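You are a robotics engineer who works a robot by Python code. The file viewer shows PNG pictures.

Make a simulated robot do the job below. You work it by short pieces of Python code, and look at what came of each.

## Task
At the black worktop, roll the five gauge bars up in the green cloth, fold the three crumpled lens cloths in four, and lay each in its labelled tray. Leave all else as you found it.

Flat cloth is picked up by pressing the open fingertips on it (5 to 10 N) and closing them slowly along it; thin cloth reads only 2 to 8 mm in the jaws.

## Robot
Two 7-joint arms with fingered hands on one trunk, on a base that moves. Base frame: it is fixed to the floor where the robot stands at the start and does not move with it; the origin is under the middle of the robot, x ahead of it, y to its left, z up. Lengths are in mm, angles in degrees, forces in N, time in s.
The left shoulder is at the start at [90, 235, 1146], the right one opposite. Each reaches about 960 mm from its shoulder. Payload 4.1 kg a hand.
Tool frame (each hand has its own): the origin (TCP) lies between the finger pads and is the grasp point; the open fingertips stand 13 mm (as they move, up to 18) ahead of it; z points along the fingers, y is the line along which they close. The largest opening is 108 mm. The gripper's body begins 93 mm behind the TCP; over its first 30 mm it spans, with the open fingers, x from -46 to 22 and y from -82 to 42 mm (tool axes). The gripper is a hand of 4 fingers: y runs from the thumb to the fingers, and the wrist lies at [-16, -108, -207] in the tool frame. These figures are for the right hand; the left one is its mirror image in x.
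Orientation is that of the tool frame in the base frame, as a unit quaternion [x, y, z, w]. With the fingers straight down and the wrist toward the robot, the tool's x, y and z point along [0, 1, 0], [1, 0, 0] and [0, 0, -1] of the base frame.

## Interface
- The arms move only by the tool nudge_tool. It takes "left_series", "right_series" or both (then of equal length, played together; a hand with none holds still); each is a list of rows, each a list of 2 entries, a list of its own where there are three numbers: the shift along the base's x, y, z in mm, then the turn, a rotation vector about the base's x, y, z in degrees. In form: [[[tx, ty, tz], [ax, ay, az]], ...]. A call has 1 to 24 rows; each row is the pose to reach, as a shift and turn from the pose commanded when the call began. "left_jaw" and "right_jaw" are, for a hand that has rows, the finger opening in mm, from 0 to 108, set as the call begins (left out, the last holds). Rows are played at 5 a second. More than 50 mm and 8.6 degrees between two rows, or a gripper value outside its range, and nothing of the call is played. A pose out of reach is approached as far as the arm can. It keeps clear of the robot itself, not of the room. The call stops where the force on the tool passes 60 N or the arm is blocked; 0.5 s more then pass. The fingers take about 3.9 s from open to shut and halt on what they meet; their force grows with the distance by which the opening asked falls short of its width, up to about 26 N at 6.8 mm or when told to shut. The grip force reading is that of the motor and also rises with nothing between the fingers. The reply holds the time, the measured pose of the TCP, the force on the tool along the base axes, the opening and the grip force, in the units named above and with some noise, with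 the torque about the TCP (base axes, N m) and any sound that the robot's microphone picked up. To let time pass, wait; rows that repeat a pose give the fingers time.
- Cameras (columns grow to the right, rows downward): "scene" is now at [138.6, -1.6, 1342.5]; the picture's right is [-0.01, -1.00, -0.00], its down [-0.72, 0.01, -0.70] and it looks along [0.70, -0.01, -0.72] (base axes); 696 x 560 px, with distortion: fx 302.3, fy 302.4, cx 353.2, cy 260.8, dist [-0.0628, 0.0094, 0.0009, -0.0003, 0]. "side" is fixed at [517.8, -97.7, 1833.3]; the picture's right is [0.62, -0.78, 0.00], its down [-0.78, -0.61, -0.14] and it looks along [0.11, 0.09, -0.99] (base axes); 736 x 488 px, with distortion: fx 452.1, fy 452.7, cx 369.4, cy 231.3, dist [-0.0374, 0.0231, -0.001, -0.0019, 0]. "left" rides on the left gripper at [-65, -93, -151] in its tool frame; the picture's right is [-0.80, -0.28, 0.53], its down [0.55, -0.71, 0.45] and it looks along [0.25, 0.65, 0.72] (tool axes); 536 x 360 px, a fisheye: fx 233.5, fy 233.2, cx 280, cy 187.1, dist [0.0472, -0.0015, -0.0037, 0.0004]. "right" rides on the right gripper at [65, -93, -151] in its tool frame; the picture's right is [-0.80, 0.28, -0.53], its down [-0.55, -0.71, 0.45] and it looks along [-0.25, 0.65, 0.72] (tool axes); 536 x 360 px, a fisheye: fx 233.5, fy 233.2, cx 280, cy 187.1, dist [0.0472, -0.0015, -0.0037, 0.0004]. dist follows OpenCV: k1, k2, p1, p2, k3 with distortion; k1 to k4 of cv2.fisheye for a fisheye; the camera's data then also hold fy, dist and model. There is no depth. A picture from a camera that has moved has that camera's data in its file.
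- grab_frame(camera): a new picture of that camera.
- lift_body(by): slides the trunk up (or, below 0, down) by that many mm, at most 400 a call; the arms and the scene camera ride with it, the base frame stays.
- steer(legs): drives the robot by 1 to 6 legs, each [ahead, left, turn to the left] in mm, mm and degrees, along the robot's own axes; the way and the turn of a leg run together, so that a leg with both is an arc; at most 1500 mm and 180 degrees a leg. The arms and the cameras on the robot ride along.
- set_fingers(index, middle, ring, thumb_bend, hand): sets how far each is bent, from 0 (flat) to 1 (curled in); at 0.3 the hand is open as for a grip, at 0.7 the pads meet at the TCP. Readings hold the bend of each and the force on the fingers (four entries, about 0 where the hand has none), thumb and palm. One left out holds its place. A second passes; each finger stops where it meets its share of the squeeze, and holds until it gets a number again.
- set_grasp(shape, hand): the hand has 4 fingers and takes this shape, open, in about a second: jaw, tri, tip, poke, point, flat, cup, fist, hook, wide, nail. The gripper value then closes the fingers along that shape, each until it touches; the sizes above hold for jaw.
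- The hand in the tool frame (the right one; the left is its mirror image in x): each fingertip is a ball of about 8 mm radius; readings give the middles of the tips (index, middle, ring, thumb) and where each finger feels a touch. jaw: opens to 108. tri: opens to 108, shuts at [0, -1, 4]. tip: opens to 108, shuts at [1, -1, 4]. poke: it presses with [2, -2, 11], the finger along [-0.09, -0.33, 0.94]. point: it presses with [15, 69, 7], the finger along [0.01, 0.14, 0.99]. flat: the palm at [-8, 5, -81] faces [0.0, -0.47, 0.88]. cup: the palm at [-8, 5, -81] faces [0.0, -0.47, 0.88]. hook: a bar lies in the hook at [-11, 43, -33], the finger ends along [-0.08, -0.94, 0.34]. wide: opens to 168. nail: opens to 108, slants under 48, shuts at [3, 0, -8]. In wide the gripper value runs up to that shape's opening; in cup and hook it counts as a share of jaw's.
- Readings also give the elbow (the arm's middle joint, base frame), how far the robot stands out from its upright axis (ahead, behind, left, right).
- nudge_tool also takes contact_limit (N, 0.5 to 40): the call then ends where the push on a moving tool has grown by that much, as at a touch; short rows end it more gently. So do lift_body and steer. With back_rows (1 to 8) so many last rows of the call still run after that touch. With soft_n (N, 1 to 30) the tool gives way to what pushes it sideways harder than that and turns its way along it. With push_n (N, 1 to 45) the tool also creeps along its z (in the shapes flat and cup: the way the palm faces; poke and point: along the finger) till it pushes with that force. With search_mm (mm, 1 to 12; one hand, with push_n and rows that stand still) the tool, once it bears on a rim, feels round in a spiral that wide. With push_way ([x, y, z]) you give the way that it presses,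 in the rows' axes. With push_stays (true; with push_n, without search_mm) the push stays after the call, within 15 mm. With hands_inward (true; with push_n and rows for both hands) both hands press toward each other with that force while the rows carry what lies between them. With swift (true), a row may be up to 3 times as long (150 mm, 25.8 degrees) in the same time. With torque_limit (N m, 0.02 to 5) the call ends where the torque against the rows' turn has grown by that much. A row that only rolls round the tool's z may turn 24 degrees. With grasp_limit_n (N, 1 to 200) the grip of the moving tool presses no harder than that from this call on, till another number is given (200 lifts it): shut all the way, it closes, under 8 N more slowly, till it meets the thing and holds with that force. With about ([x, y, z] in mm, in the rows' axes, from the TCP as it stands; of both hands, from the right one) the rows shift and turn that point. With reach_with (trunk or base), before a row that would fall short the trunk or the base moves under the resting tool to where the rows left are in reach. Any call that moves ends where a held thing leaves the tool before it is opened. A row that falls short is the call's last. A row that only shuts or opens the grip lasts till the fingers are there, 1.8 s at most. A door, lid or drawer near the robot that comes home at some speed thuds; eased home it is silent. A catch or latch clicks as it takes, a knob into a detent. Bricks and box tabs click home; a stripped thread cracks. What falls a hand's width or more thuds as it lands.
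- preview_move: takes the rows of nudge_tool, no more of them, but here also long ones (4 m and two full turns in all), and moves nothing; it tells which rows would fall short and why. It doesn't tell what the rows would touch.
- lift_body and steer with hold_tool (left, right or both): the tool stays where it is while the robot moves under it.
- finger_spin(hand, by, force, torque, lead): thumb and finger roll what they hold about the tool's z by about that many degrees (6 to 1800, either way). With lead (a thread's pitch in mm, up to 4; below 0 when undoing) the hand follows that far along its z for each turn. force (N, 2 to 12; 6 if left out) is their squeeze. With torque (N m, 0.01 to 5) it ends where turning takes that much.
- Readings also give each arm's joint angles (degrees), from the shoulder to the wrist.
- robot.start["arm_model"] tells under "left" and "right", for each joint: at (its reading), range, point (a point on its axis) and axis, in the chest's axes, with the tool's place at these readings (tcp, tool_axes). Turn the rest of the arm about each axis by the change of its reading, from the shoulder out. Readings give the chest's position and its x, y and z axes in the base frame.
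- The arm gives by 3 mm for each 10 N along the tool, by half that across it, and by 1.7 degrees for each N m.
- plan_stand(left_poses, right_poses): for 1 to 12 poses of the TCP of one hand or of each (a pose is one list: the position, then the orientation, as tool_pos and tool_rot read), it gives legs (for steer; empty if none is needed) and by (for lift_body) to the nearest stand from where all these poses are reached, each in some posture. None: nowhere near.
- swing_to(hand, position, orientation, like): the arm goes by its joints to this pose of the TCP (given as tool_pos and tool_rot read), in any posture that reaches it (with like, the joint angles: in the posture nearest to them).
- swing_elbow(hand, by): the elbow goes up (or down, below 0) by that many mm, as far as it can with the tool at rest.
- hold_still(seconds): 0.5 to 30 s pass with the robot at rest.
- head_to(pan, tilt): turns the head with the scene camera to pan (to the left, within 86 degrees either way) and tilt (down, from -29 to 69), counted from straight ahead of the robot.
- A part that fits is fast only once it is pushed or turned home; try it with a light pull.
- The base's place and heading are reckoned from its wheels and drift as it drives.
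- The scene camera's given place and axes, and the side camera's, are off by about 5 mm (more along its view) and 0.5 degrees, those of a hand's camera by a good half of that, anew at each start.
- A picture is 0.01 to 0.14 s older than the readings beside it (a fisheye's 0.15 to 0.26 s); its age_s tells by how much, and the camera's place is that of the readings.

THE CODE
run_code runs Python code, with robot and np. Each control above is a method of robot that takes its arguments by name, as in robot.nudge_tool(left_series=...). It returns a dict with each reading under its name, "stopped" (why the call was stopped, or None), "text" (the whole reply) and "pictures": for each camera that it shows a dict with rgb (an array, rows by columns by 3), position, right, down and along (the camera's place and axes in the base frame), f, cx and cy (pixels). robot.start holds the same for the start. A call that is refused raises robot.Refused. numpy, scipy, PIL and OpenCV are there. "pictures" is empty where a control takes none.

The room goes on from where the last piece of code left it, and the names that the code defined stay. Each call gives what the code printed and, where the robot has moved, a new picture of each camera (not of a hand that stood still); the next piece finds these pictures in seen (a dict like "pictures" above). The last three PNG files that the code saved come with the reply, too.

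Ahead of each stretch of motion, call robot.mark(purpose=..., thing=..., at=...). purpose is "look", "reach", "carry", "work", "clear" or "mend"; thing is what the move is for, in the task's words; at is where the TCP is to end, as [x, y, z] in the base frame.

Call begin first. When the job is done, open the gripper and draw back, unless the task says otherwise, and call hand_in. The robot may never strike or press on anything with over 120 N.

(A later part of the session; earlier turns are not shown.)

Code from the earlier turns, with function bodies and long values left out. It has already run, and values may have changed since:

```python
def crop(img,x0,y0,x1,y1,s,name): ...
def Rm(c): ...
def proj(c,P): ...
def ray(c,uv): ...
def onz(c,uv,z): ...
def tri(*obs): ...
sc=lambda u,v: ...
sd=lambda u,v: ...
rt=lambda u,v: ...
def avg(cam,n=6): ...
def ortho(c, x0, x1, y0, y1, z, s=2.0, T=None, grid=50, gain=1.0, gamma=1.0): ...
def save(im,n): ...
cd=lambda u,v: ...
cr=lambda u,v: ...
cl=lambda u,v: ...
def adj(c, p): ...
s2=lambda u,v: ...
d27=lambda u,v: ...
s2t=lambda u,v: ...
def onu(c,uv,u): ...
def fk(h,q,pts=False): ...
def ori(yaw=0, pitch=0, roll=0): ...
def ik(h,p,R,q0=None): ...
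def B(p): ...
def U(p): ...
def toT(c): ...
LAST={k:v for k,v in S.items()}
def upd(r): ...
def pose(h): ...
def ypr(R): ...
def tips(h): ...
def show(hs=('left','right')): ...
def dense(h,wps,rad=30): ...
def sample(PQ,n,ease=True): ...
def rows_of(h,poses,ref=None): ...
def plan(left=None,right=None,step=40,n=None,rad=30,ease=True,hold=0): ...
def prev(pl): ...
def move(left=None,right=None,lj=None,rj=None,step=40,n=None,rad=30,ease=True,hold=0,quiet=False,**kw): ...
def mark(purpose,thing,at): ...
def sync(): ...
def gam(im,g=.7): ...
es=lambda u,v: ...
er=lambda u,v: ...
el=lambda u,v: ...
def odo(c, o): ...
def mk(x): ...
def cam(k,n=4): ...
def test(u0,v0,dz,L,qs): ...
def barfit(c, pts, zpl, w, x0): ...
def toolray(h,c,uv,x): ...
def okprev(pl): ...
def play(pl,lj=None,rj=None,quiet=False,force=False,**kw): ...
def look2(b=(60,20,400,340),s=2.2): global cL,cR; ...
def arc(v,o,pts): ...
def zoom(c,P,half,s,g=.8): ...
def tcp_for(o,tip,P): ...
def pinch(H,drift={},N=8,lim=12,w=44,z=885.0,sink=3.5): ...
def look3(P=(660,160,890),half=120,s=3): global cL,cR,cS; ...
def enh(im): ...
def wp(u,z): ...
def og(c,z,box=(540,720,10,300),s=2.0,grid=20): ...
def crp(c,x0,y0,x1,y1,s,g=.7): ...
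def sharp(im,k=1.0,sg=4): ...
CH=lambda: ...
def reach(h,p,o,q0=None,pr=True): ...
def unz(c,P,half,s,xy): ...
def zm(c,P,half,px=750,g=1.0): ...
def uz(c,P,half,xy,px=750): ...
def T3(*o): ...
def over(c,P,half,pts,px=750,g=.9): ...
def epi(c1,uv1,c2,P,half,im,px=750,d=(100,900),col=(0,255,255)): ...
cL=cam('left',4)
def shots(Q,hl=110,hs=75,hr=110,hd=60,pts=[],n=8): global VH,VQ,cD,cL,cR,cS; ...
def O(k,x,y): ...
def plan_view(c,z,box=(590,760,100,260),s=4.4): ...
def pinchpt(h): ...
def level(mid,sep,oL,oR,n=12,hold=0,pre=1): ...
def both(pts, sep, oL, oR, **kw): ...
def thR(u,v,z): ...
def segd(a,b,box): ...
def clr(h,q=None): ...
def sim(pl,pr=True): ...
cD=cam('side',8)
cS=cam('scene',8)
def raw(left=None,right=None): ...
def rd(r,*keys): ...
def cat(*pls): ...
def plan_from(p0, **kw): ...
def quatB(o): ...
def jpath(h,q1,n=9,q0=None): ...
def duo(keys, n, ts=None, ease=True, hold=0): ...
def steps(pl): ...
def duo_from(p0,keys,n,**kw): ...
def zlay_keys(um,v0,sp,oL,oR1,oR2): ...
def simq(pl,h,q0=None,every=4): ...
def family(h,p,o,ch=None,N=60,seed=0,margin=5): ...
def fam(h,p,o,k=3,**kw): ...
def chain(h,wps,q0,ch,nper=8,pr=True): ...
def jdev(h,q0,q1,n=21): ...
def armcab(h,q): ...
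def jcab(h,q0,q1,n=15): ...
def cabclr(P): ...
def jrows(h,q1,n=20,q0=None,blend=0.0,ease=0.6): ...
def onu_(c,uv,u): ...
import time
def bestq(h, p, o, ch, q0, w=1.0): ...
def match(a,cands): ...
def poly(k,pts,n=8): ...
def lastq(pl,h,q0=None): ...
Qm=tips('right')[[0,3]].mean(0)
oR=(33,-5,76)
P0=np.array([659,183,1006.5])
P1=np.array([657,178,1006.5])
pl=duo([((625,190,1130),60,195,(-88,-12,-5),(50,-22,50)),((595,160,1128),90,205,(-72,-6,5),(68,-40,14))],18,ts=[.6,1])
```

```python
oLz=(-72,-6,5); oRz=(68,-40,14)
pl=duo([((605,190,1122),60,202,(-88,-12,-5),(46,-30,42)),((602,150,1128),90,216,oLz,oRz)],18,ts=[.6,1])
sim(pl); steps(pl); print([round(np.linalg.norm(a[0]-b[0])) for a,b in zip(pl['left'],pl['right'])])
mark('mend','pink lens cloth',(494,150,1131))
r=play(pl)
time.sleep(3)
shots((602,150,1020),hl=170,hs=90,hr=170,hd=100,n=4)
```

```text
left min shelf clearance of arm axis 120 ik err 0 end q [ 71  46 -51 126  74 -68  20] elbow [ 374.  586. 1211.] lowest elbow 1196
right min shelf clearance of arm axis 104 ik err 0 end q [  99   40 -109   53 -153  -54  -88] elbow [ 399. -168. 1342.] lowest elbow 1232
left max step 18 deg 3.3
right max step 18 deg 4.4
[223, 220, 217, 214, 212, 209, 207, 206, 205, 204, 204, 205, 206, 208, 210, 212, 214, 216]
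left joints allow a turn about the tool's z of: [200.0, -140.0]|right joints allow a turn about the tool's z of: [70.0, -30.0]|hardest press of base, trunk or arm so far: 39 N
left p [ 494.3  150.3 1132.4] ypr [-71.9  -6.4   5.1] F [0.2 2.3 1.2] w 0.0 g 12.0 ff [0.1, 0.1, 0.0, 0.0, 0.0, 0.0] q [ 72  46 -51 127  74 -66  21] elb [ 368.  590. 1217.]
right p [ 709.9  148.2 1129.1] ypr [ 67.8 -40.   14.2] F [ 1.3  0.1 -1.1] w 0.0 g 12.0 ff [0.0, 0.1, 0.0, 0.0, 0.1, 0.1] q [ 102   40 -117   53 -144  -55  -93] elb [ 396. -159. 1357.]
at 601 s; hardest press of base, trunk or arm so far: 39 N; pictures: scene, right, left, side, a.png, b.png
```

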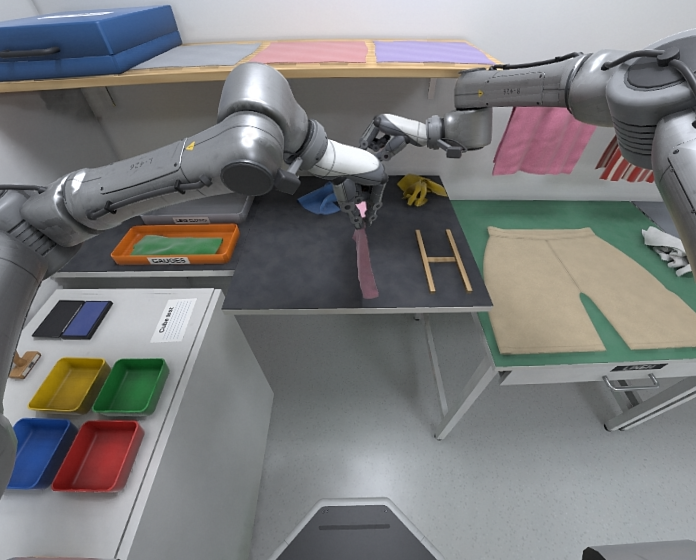

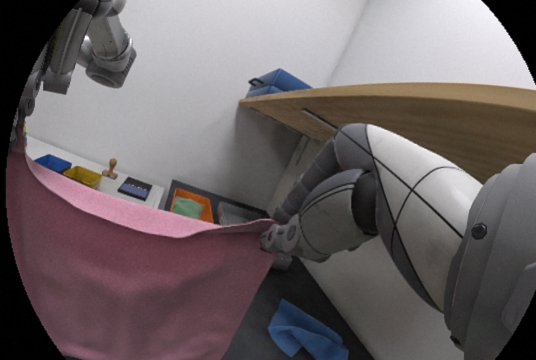

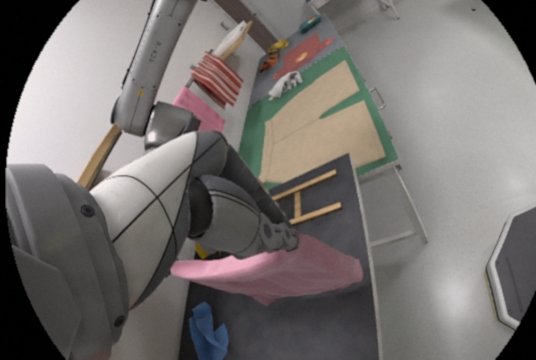

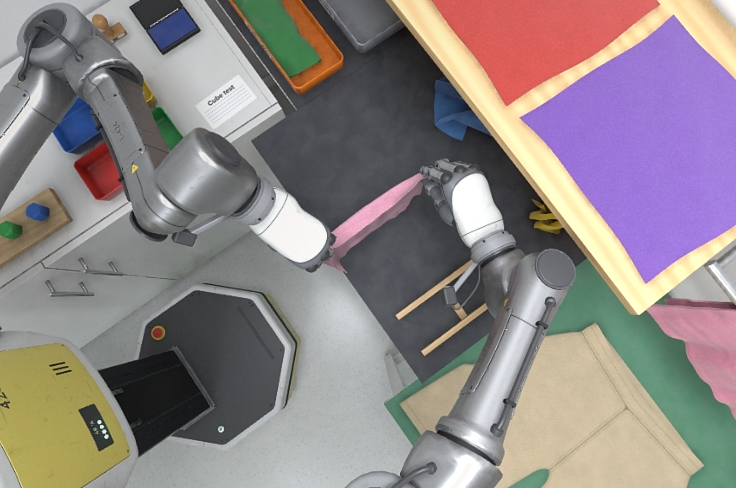

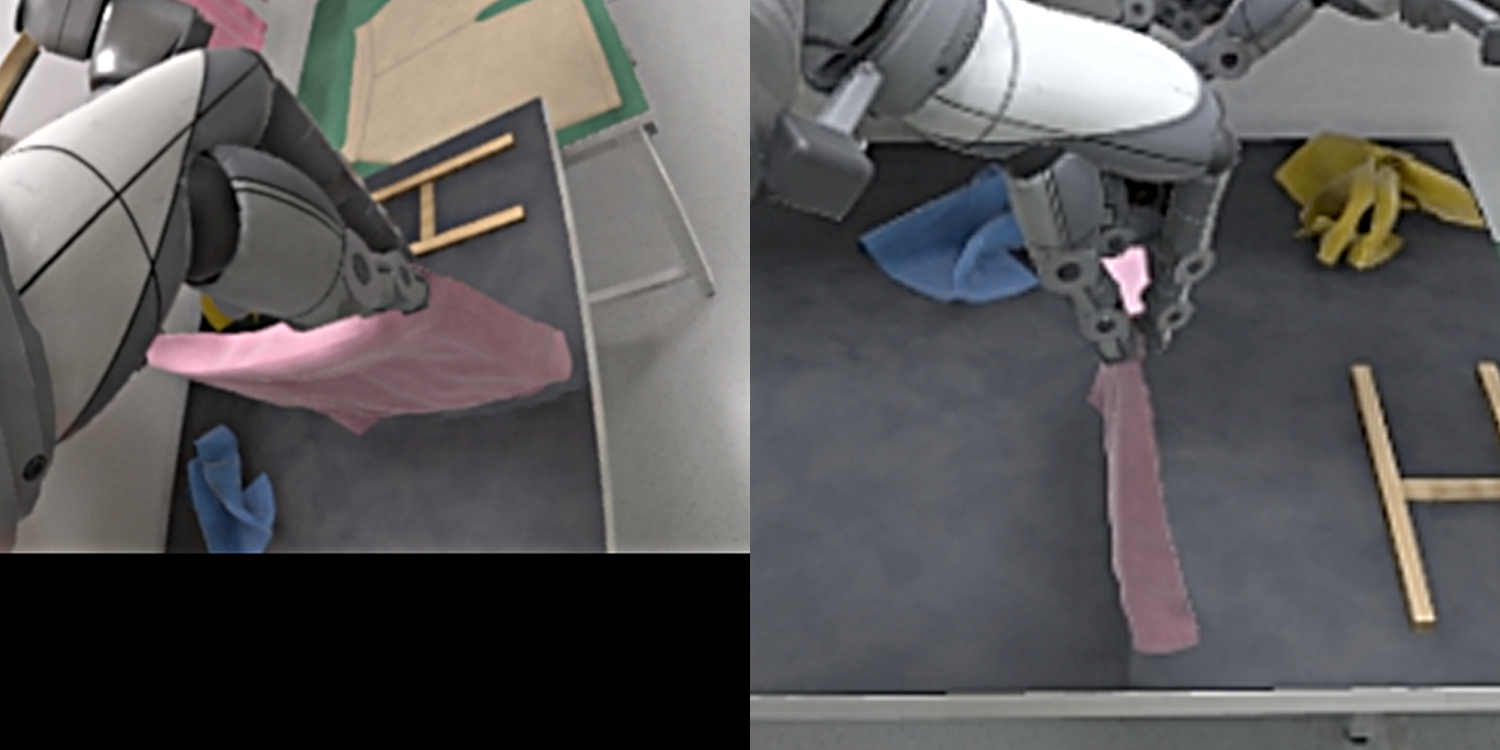

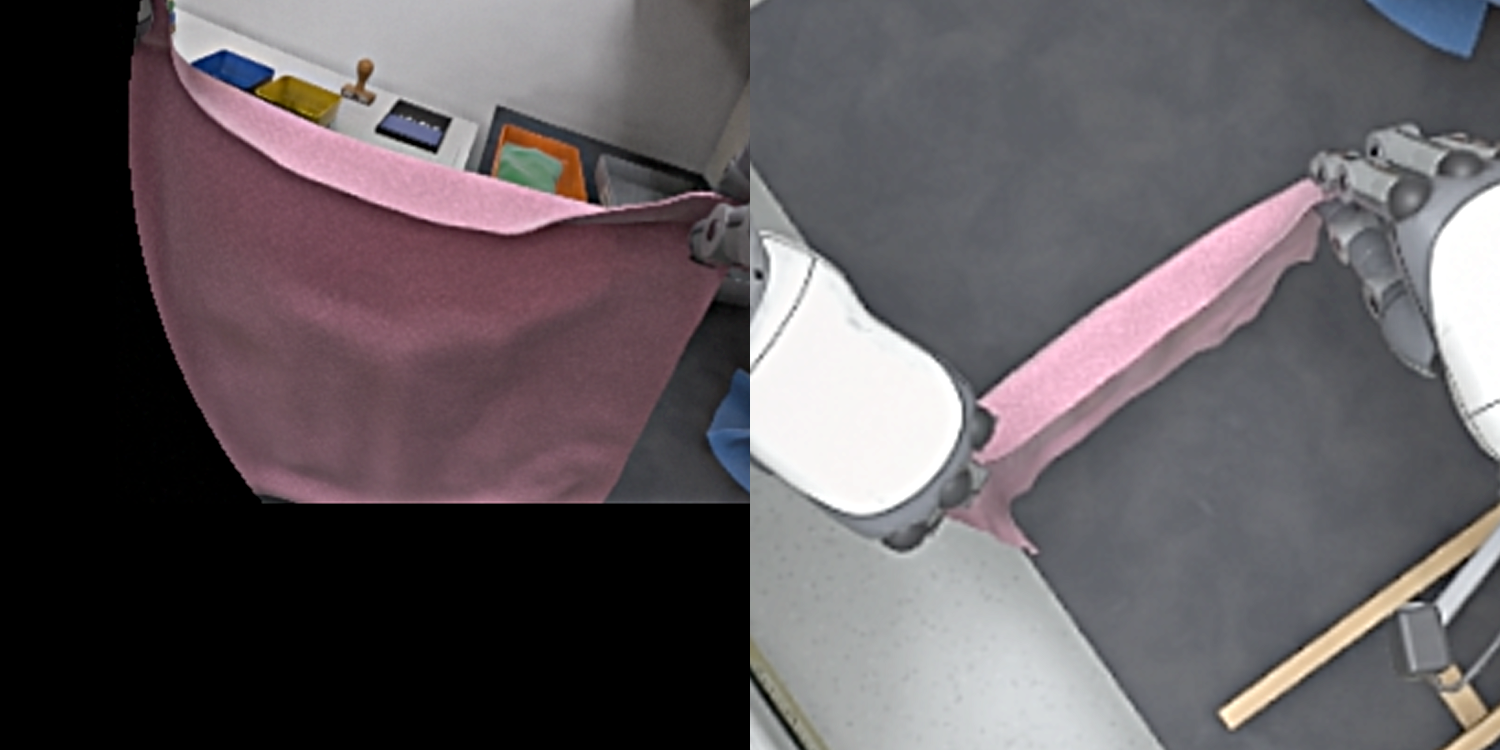

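```python
oLz=(-98,-6,5); oRz=(72,-36,16)
pl=duo([((604,152,1124),90,225,oLz,oRz)],6)
sim(pl); steps(pl)
mark('mend','pink lens cloth',(492,152,1128))
r=play(pl)
time.sleep(3)
shots((602,150,1020),hl=170,hs=90,hr=170,hd=100,n=4)
```

```text
left min shelf clearance of arm axis 265 ik err 0 end q [ 72  44 -47 116  98 -68 -16] elbow [ 377.  578. 1211.] lowest elbow 1211
right min shelf clearance of arm axis 76 ik err 0 end q [ 100   32 -118   38 -149  -67  -83] elbow [ 412. -115. 1331.] lowest elbow 1331
left max step 1 deg 5.0
right max step 2 deg 1.3
left joints allow a turn about the tool's z of: [170.0, -160.0]|right joints allow a turn about the tool's z of: [80.0, -10.0]|hardest press of base, trunk or arm so far: 39 N
left p [ 491.2  152.6 1128.7] ypr [-98.2  -6.2   5.1] F [-0.4  2.5  1.2] w 0.0 g 12.5 ff [0.1, 0.0, 0.0, 0.0, 0.1, 0.1] q [ 73  45 -48 117  99 -66 -16] elb [ 372.  583. 1221.]
right p [ 716.5  150.1 1125.8] ypr [ 71.6 -36.   16.5] F [-1.3  1.2 -1.2] w 0.0 g 12.1 ff [0.0, 0.1, 0.0, 0.1, 0.1, 0.1] q [ 101   34 -118   41 -149  -66  -84] elb [ 409. -123. 1340.]
at 603 s; hardest press of base, trunk or arm so far: 39 N; pictures: scene, right, left, side, a.png, b.png
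```

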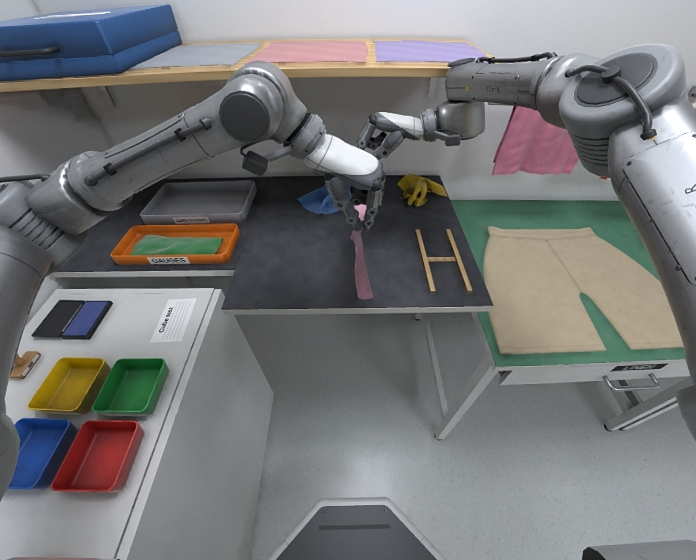

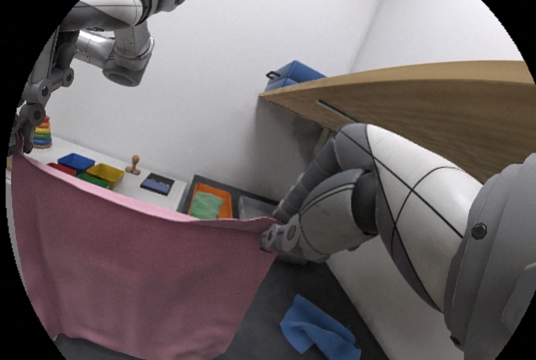

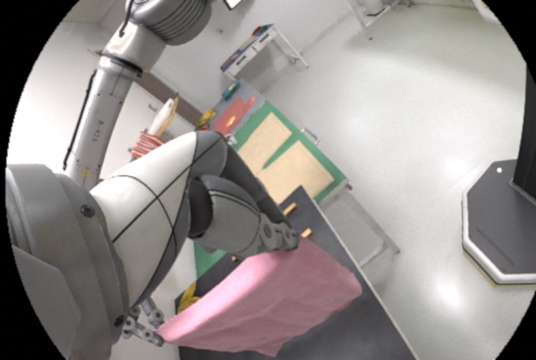

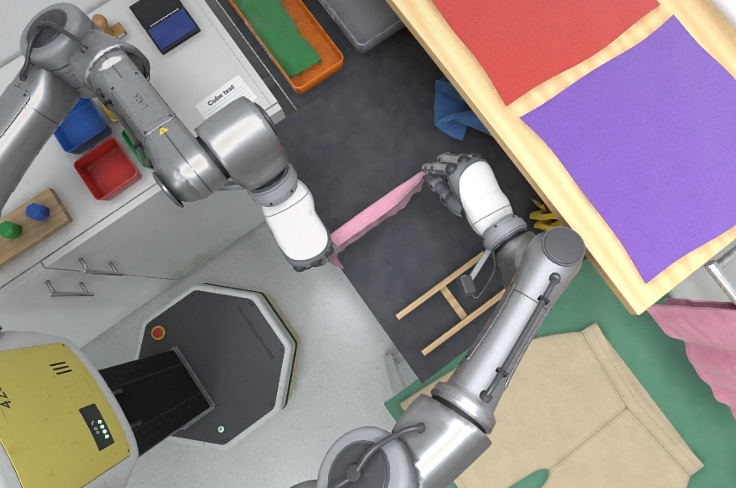

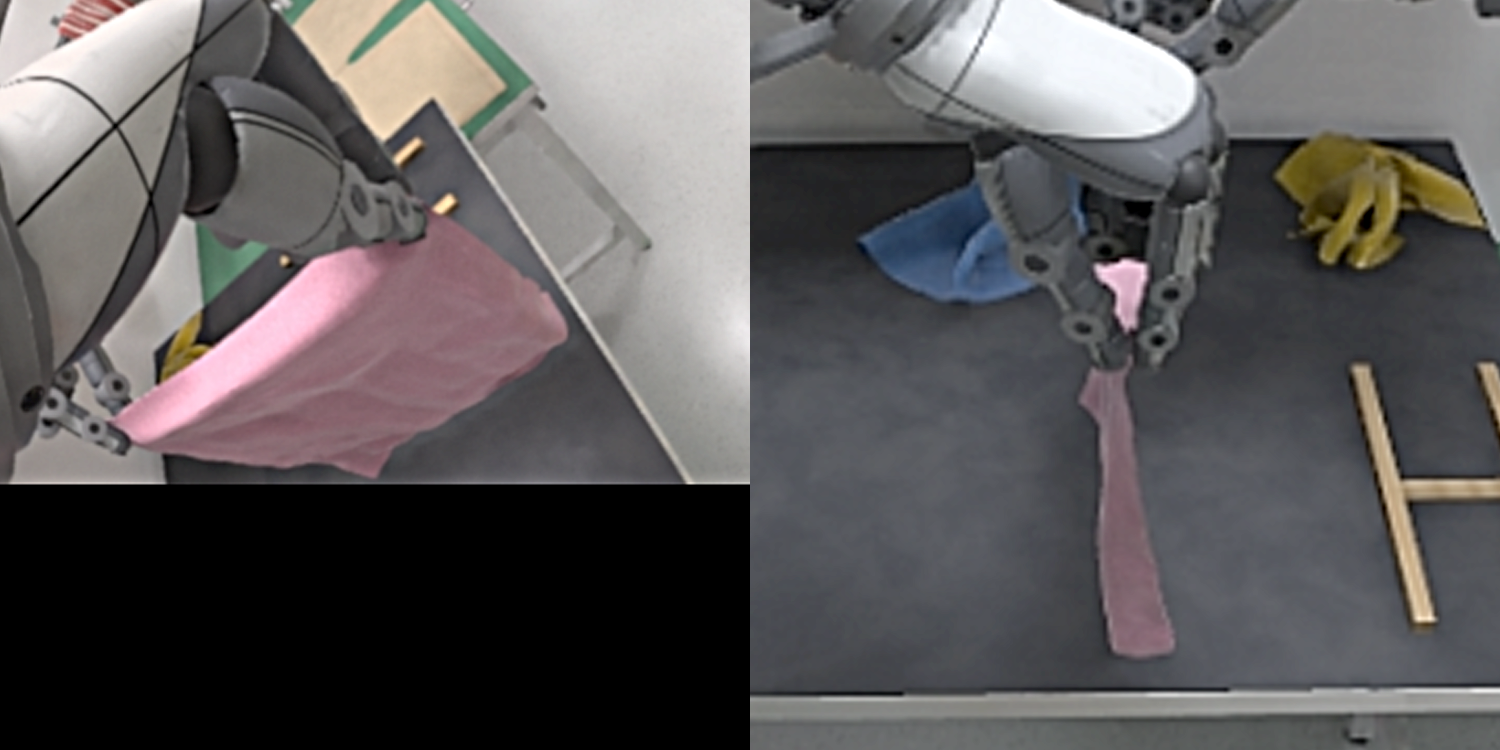

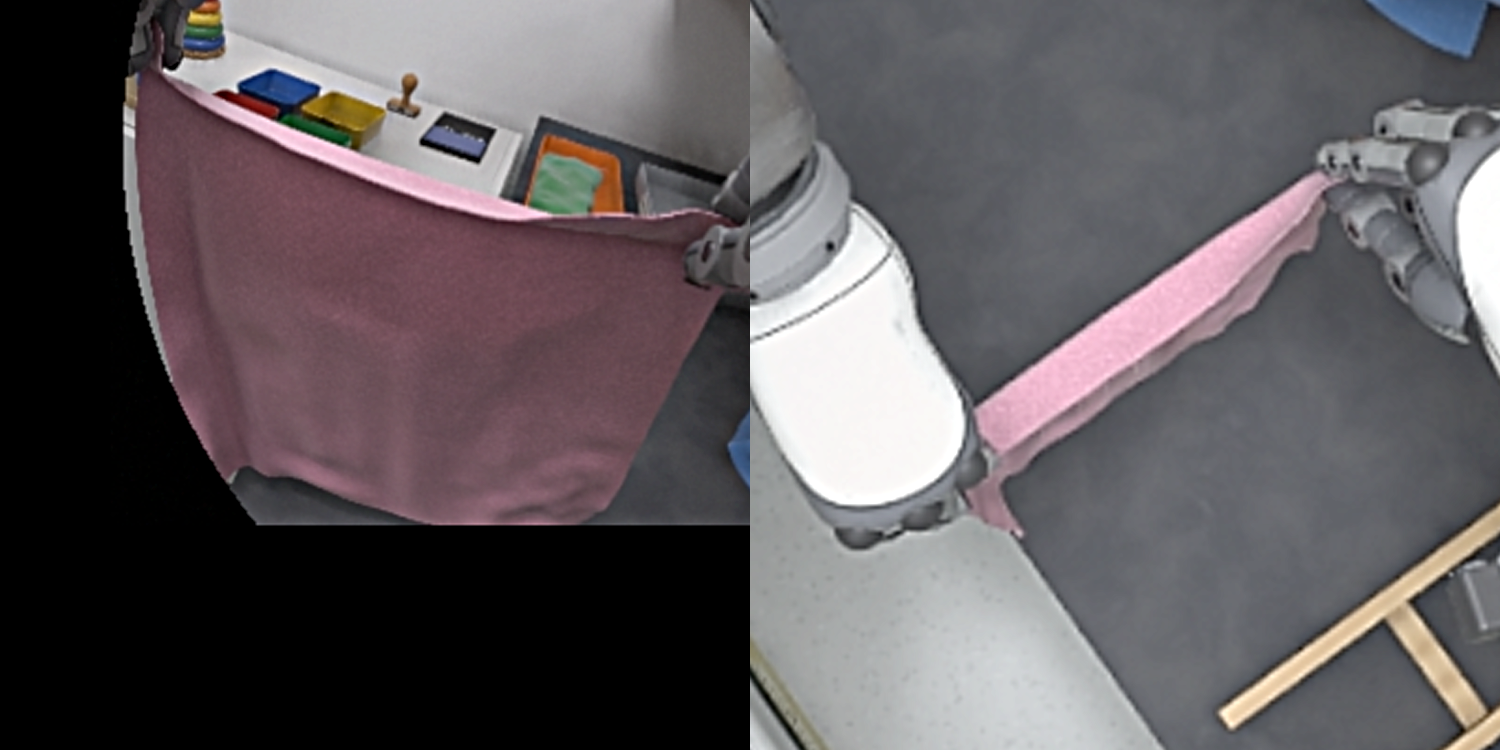

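```python
print('flange tip');T3(O('S',1173,648),O('D',1022,535))
print('crease bottom');T3(O('S',1112,650),O('L',566,335))
print('far bottom');T3(O('S',1080,400),O('L',377,478))
ch=CH(); qL=np.array(LAST['left_joint angles']); qR=np.array(LAST['right_joint angles'])
print('L opt1')
chain('left',[((490,152,1125),(-95,-6,38)),((490,215,1070),(-95,-8,38)),((490,345,964),(-95,-8,38)),((490,260,950),(-95,10,38)),((490,191,888),(-95,25,38))],qL,ch)
print('L opt2')
chain('left',[((490,250,1120),(-95,-6,38)),((490,190,1070),(-95,0,38)),((490,60,964),(-95,5,38)),((490,140,950),(-95,-20,38)),((490,215,888),(-95,-35,38))],qL,ch)
print('R opt2')
chain('right',[((715,250,1120),(72,-30,14)),((715,190,1070),(72,-30,14)),((715,60,964),(72,-25,14)),((715,140,950),(72,-10,14)),((715,215,888),(72,5,14))],qR,ch)
print('R opt1')
chain('right',[((715,215,1070),(72,-36,14)),((715,345,964),(70,-30,14)),((715,260,950),(70,-30,14)),((715,191,888),(72,-25,14))],qR,ch);
```

```text
flange tip
[515.7 125.4 900.2] [0.4 0.4]
crease bottom
[519.4 156.2 896.4] [2.3 2.3]
far bottom
[721.5 174.  899.6] [0.4 0.4]
L opt1
    (490, 152, 1125) (-95, -6, 38) err 0 [ 63.  47. -53. 138.  50. -63.  -3.] elb [ 353.  605. 1162.] wr [ 387.  287. 1286.]
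    (490, 215, 1070) (-95, -8, 38) err 0 [ 50.  56. -52. 140.  47. -53. -10.] elb [ 289.  670. 1130.] wr [ 387.  356. 1226.]
    (490, 345, 964) (-95, -8, 38) err 0 [ 33.  73. -53. 135.  53. -28. -30.] elb [ 173.  752. 1151.] wr [ 387.  486. 1120.]
    (490, 260, 950) (-95, 10, 38) err 0 [ 45.  53. -62. 136.  36. -61. -19.] elb [ 272.  666. 1091.] wr [ 382.  346. 1139.]
    (490, 191, 888) (-95, 25, 38) err 0 [ 51.  35. -74. 126.  27. -78. -17.] elb [ 328.  561. 1050.] wr [ 378.  226. 1091.]
L opt2
    (490, 250, 1120) (-95, -6, 38) err 0 [ 39.  33. -17. 141.  61. -88. -29.] elb [ 290.  578. 1014.] wr [ 387.  385. 1281.]
    (490, 190, 1070) (-95, 0, 38) err 0 [ 41.  27. -32. 138.  46. -89. -28.] elb [301. 531. 998.] wr [ 385.  308. 1243.]
    (490, 60, 964) (-95, 5, 38) err 0 [ 41.  12. -53. 121.  24. -82. -27.] elb [293. 433. 960.] wr [ 384.  162. 1146.]
    (490, 140, 950) (-95, -20, 38) err 0 [ 22.  25. -40. 129.  37. -55. -36.] elb [192. 539. 917.] wr [ 390.  310. 1076.]
    (490, 215, 888) (-95, -35, 38) err 0 [ 13.  39. -37. 123.  68. -26. -58.] elb [129. 631. 942.] wr [392. 412. 968.]
R opt2
    (715, 250, 1120) (72, -30, 14) err 0 [ 104.   22. -120.   36. -151.  -58.  -77.] elb [ 413.  -44. 1341.] wr [ 718.   47. 1236.]
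    (715, 190, 1070) (72, -30, 14) err 0 [ 100.   27. -120.   39. -151.  -60.  -84.] elb [ 417.  -82. 1317.] wr [ 718.  -13. 1186.]
    (715, 60, 964) (72, -25, 14) err 0 [  87.   29. -122.   27. -156.  -71.  -88.] elb [ 418. -121. 1239.] wr [ 721. -133. 1097.]
    (715, 140, 950) (72, -10, 14) err 0 [  93.   16. -131.   23. -161.  -66.  -74.] elb [ 421.  -34. 1246.] wr [ 734.  -14. 1125.]
    (715, 215, 888) (72, 5, 14) err 24 [  90.    2. -144.   14. -161.  -61.  -62.] elb [ 402.   45. 1200.] wr [ 717.   93. 1093.]
R opt1
    (715, 215, 1070) (72, -36, 14) err 0 [  97.   26. -117.   38. -148.  -59.  -88.] elb [ 420.  -81. 1301.] wr [ 715.    1. 1166.]
    (715, 345, 964) (70, -30, 14) err 5 [  88.   -1. -113.    6. -161.  -57.  -77.] elb [ 393.   67. 1187.] wr [ 703.  141. 1081.]
    (715, 260, 950) (70, -30, 14) err 4 [  88.   12. -115.   23. -156.  -57.  -85.] elb [ 417.  -15. 1211.] wr [ 711.   57. 1066.]
    (715, 191, 888) (72, -25, 14) err 5 [  80.    9. -117.    6. -161.  -68.  -84.] elb [ 404.   -8. 1152.] wr [ 714.   -2. 1023.]
at 603 s; hardest press of base, trunk or arm so far: 39 N; pictures: none, as the robot has not moved
```

```python
oLz=(-98,-4,38); oRz=(70,-34,16)
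pl=duo([((597,155,1118),90,226,oLz,oRz)],6)
sim(pl); steps(pl)
mark('mend','pink lens cloth',(482,155,1121))
r=play(pl)
time.sleep(3)
shots((602,150,1020),hl=170,hs=90,hr=170,hd=100,n=4)
```

```text
left min shelf clearance of arm axis 280 ik err 0 end q [ 63  47 -53 138  53 -63  -6] elbow [ 351.  609. 1166.] lowest elbow 1166
right min shelf clearance of arm axis 77 ik err 0 end q [ 102   34 -120   44 -149  -62  -84] elbow [ 407. -123. 1347.] lowest elbow 1334
left max step 2 deg 6.4
right max step 2 deg 0.5
left joints allow a turn about the tool's z of: [260.0, -130.0]|right joints allow a turn about the tool's z of: [70.0, -20.0]|hardest press of base, trunk or arm so far: 39 N
left p [ 482.   155.5 1121.4] ypr [-98.2  -4.1  38.1] F [-1.9  1.   1.5] w 0.0 g 11.9 ff [0.1, 0.1, 0.0, 0.1, 0.0, 0.0] q [ 64  48 -54 139  53 -62  -6] elb [ 347.  612. 1174.]
right p [ 710.9  153.6 1119.7] ypr [ 70.2 -34.3  16. ] F [ 1.2  0.3 -0.7] w 0.0 g 11.9 ff [0.0, 0.0, 0.2, 0.0, 0.1, 0.1] q [ 103   35 -120   46 -148  -61  -85] elb [ 405. -128. 1352.]
at 605 s; hardest press of base, trunk or arm so far: 39 N; pictures: scene, right, left, side, a.png, b.png
```

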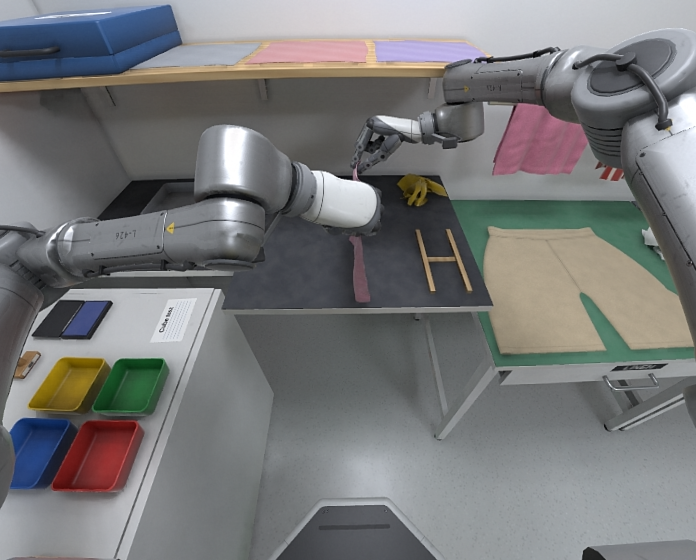

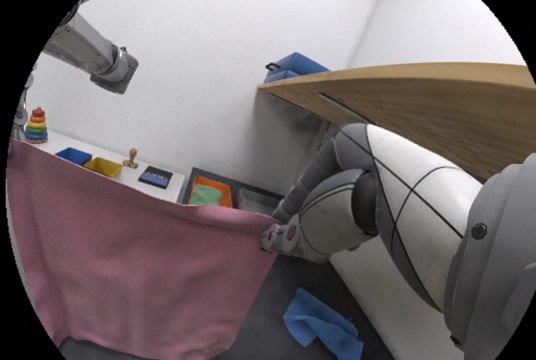

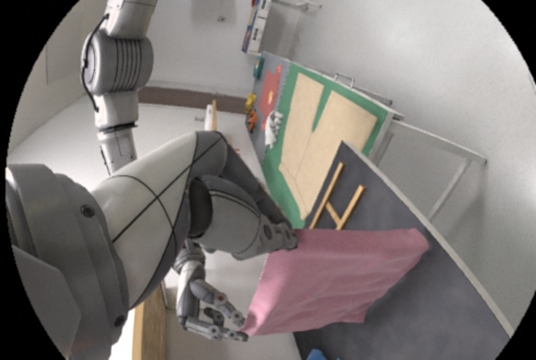

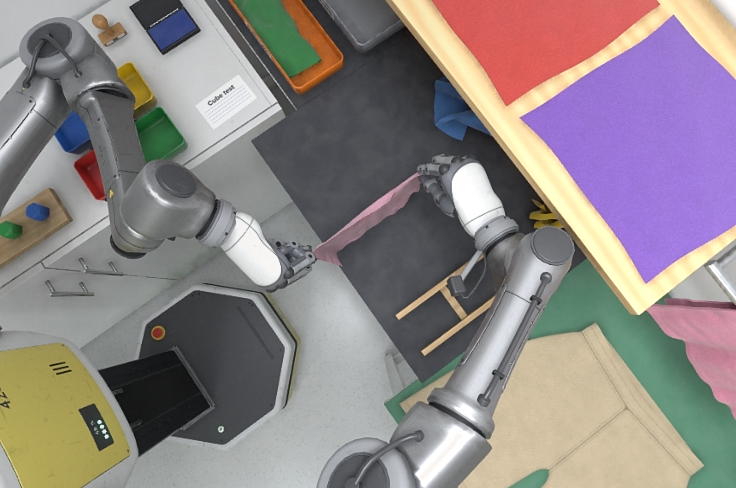

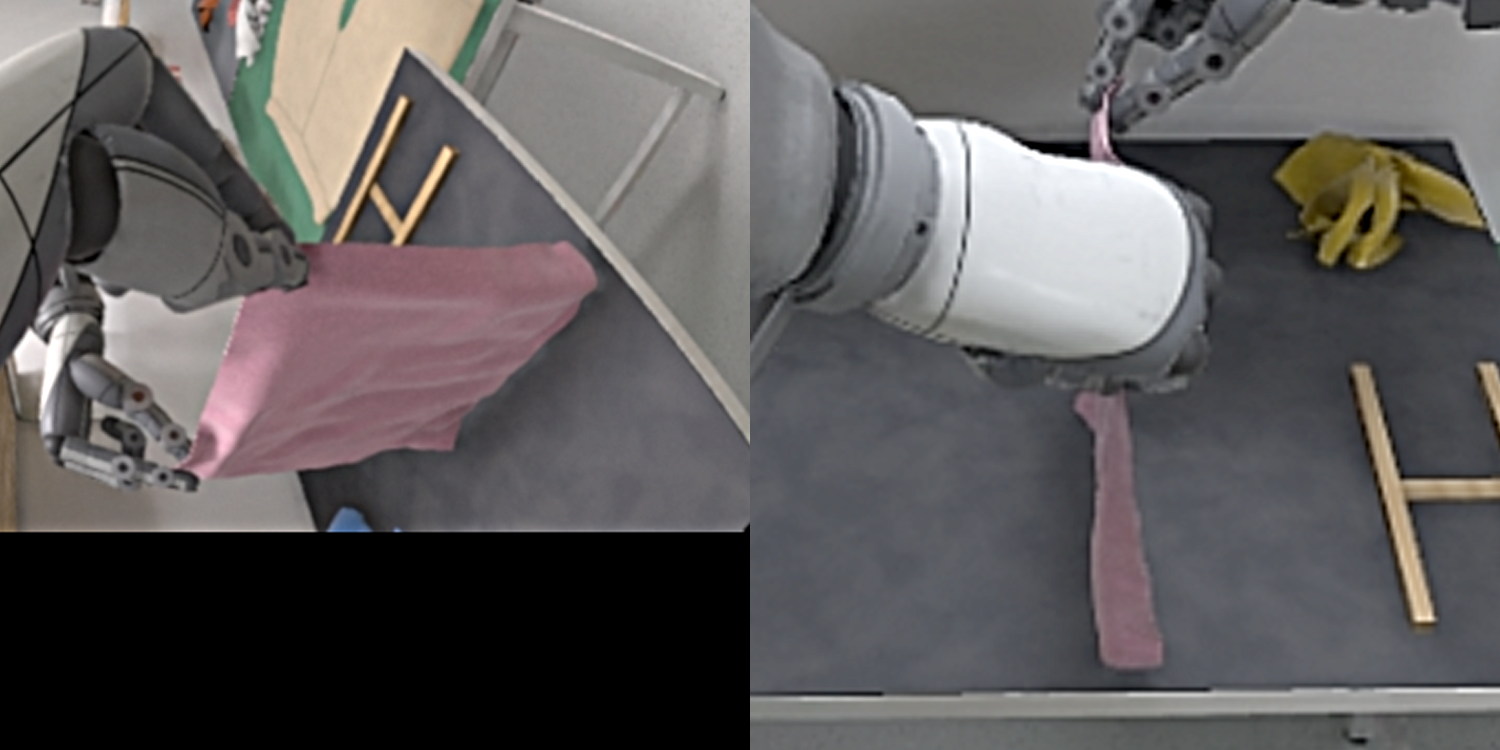

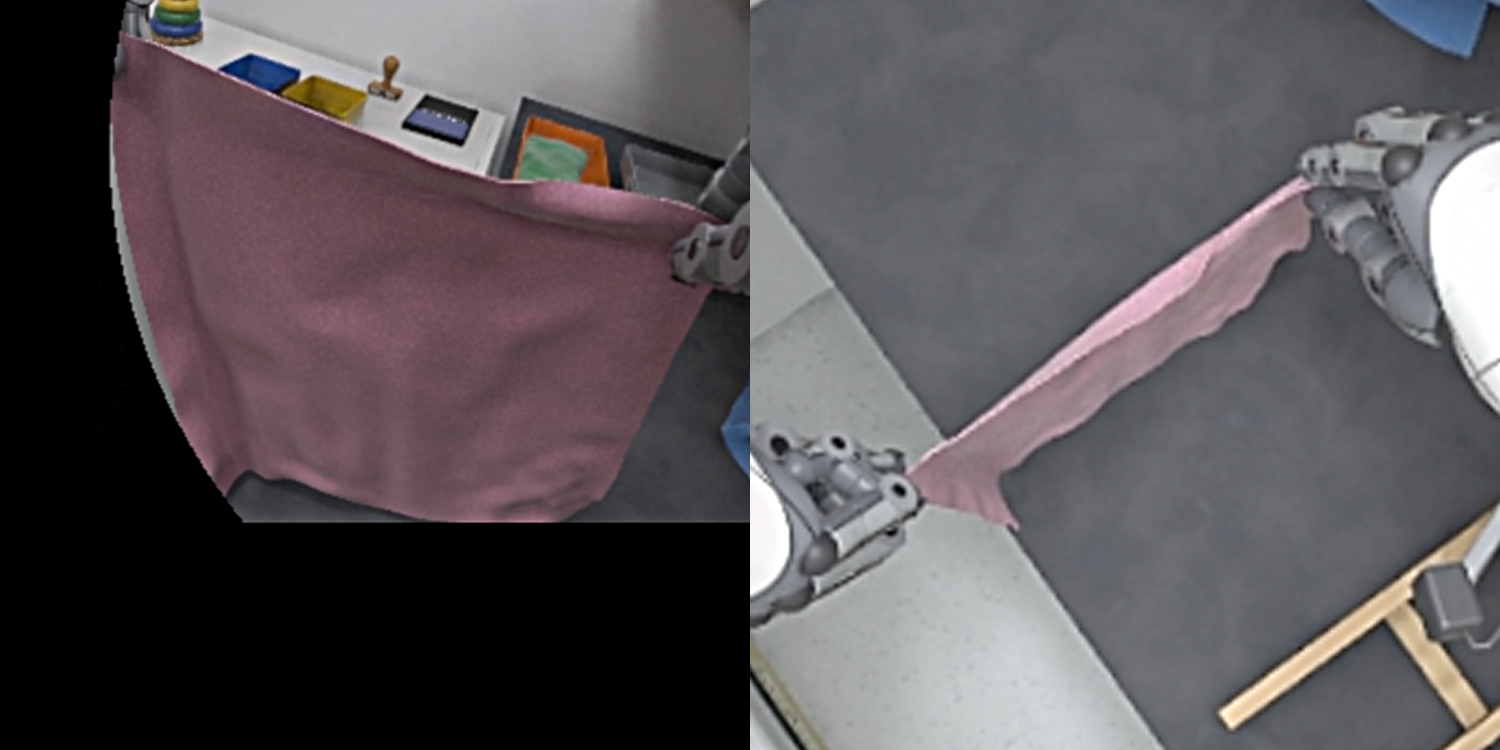

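```python
oLz=(-96,-6,34); oRz=(68,-34,14)
pl=duo([((597,180,1098),90,226,oLz,oRz),((597,226,1070),90,226,oLz,oRz),((597,280,1014),90,226,oLz,oRz),((597,330,962),90,226,oLz,(68,-32,12))],14,ts=[32,86,164,236])
sim(pl); steps(pl); print(lastq(pl,'left'))
mark('work','pink lens cloth',(482,330,965))
r=play(pl)
time.sleep(1.5)
shots((600,260,900),hl=170,hs=90,hr=170,hd=90,n=5)
save(np.hstack([ortho(cS,450,760,120,380,874,s=2.6,gamma=.8,grid=25),ortho(cD,450,760,120,380,874,s=2.6,gamma=1,grid=25)]),'c.png')
```

```text
left min shelf clearance of arm axis 335 ik err 0 end q [ 37  71 -54 136  58 -34 -30] elbow [ 192.  744. 1151.] lowest elbow 1147
right min shelf clearance of arm axis 93 ik err 0 end q [  91    9 -117   27 -149  -47  -87] elbow [ 413.   13. 1228.] lowest elbow 1228
left max step 20 deg 2.1
right max step 20 deg 1.6
(array([ 37.,  71., -54., 136.,  58., -34., -30.]), 233, 0, array([ 192.,  744., 1151.]))
left joints allow a turn about the tool's z of: [230.0, -120.0]|right joints allow a turn about the tool's z of: [60.0, -10.0]|hardest press of base, trunk or arm so far: 39 N
left p [482.2 329.9 966.1] ypr [-96.2  -6.   34.2] F [-2.8  0.3  1.7] w 0.0 g 11.7 ff [0.1, 0.1, 0.0, 0.1, 0.0, 0.0] q [ 37  71 -54 137  57 -34 -30] elb [ 188.  743. 1151.]
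right p [710.1 328.5 964. ] ypr [ 67.7 -32.1  12.2] F [ 0.6  1.3 -1.3] w 0.0 g 11.8 ff [0.1, 0.1, 0.1, 0.0, 0.0, 0.0] q [  92   11 -120   30 -144  -46  -90] elb [ 415.    7. 1239.]
at 610 s; hardest press of base, trunk or arm so far: 39 N; pictures: scene, right, left, side, a.png, b.png, c.png
```

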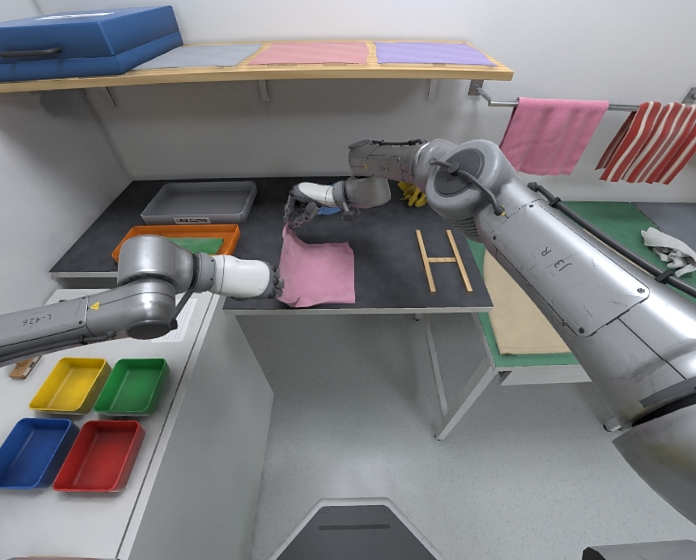

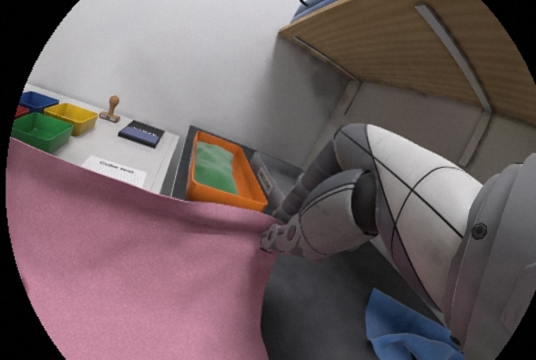

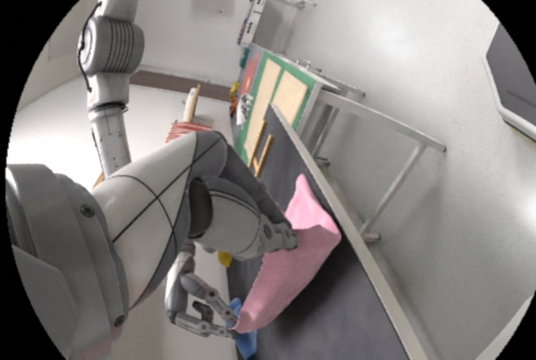

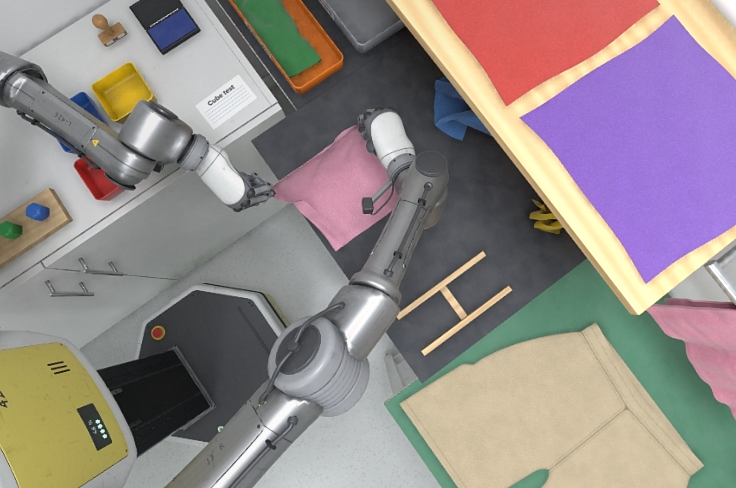

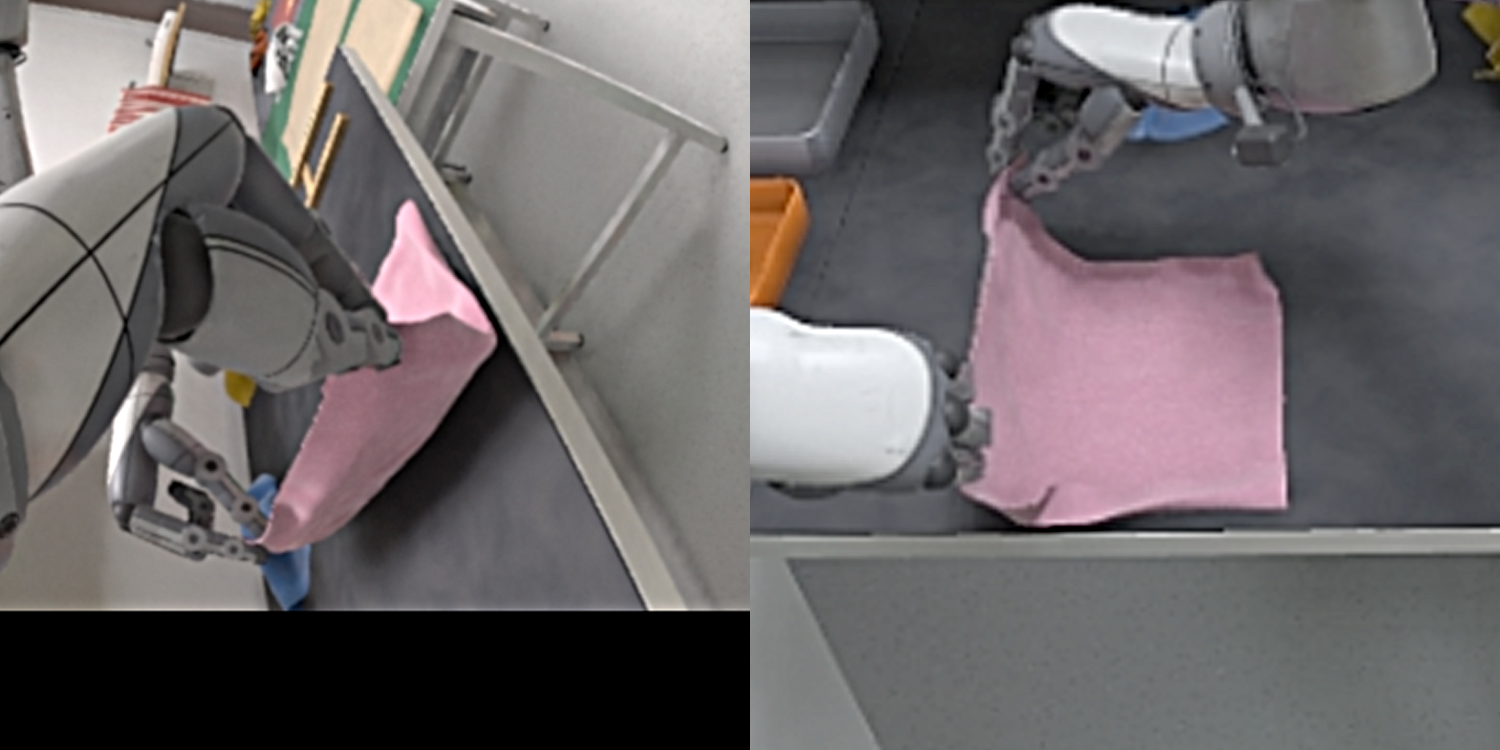

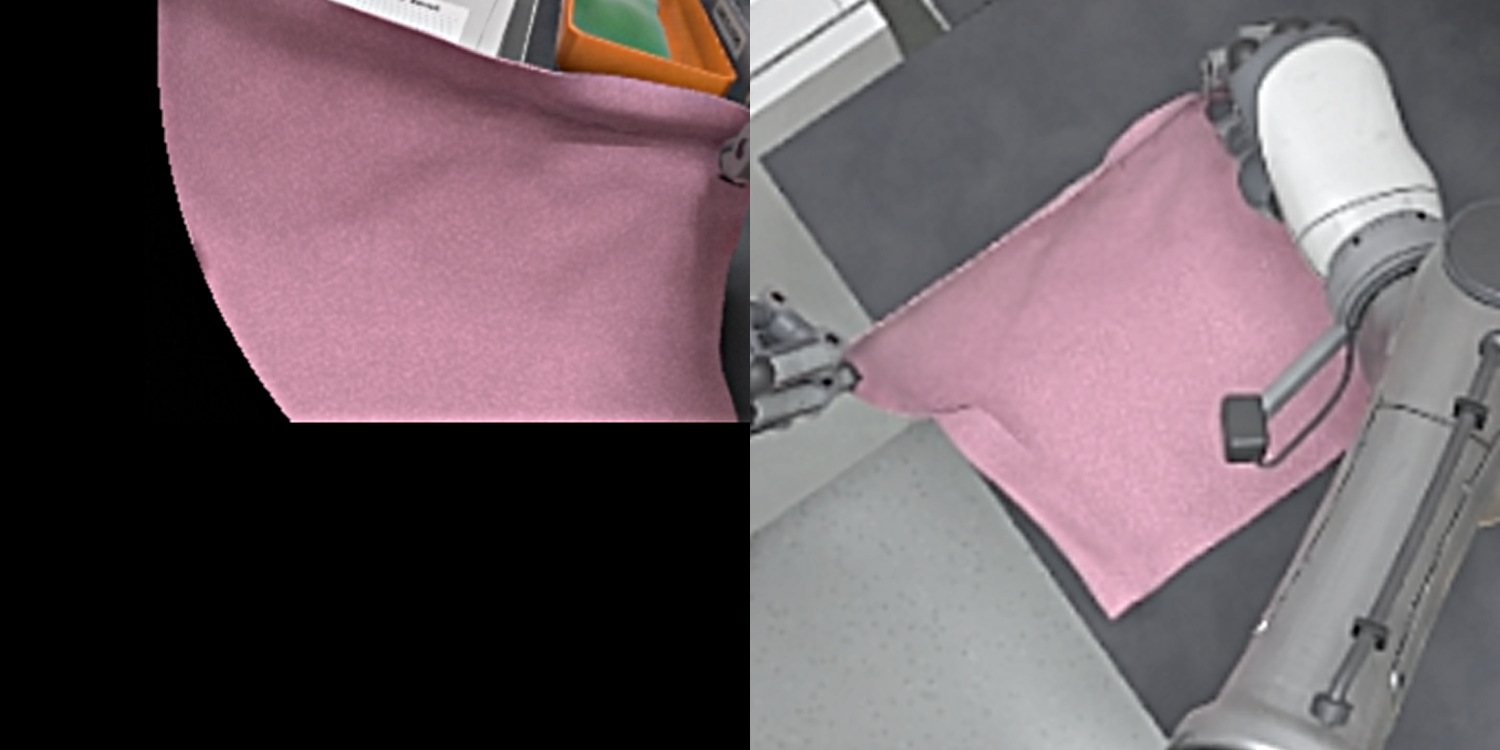

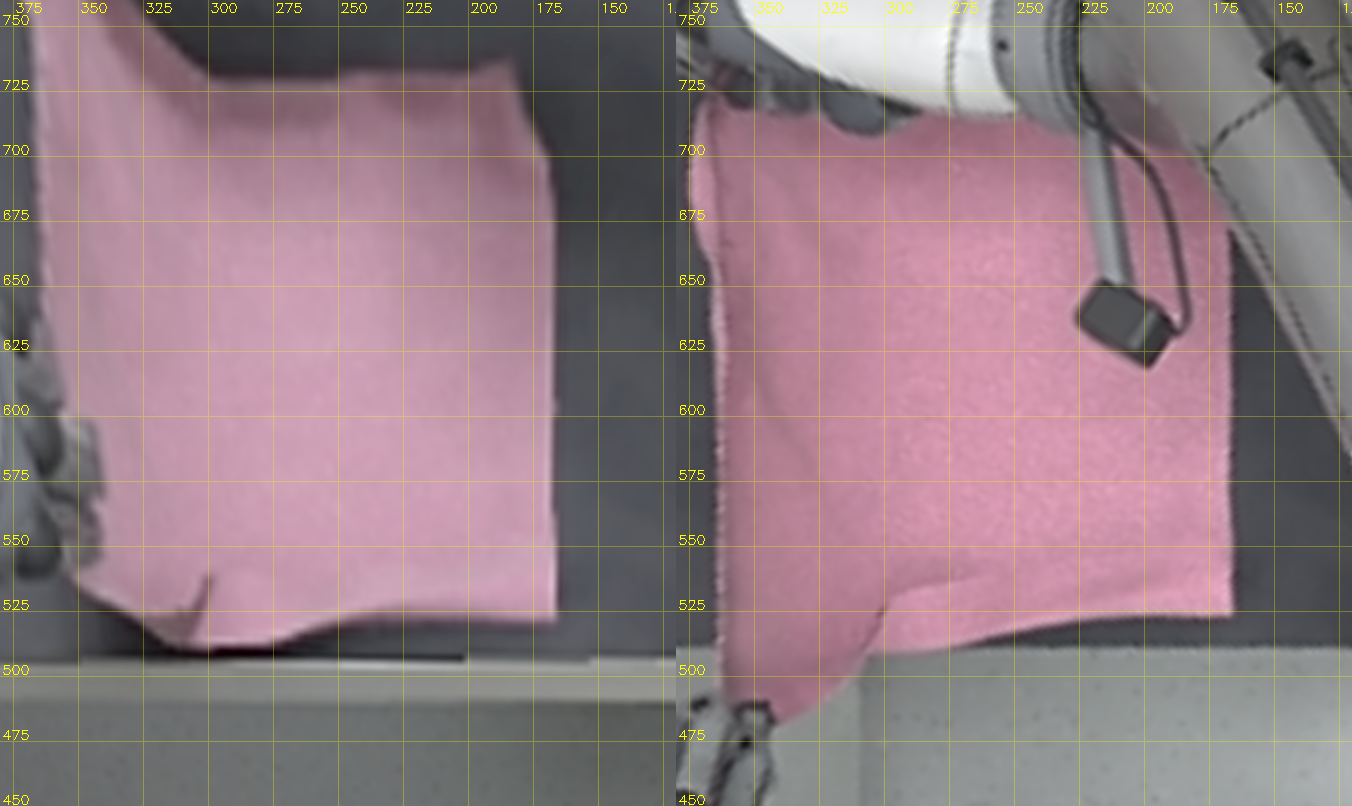

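```python
shots((525,240,885),hl=50,hs=42,hr=170,hd=48,n=16)
def cs(im,lo=2,hi=99.5):
    g=im[...,1].astype(float); m=(im[...,0].astype(int)-im[...,1])>25
    a,b=np.percentile(g[m],[lo,hi]); return np.repeat((255*np.clip((g-a)/(b-a),0,1)).astype(np.uint8)[...,None],3,2)
save(np.hstack([cs(zm(cL,VQ,50),35),cs(zm(cS,VQ,42),15)]),'c.png')
print(cL['position'])
```

```text
[ 352.6  450.2 1046.4]
at 610 s; hardest press of base, trunk or arm so far: 39 N; pictures: a.png, b.png, c.png
```

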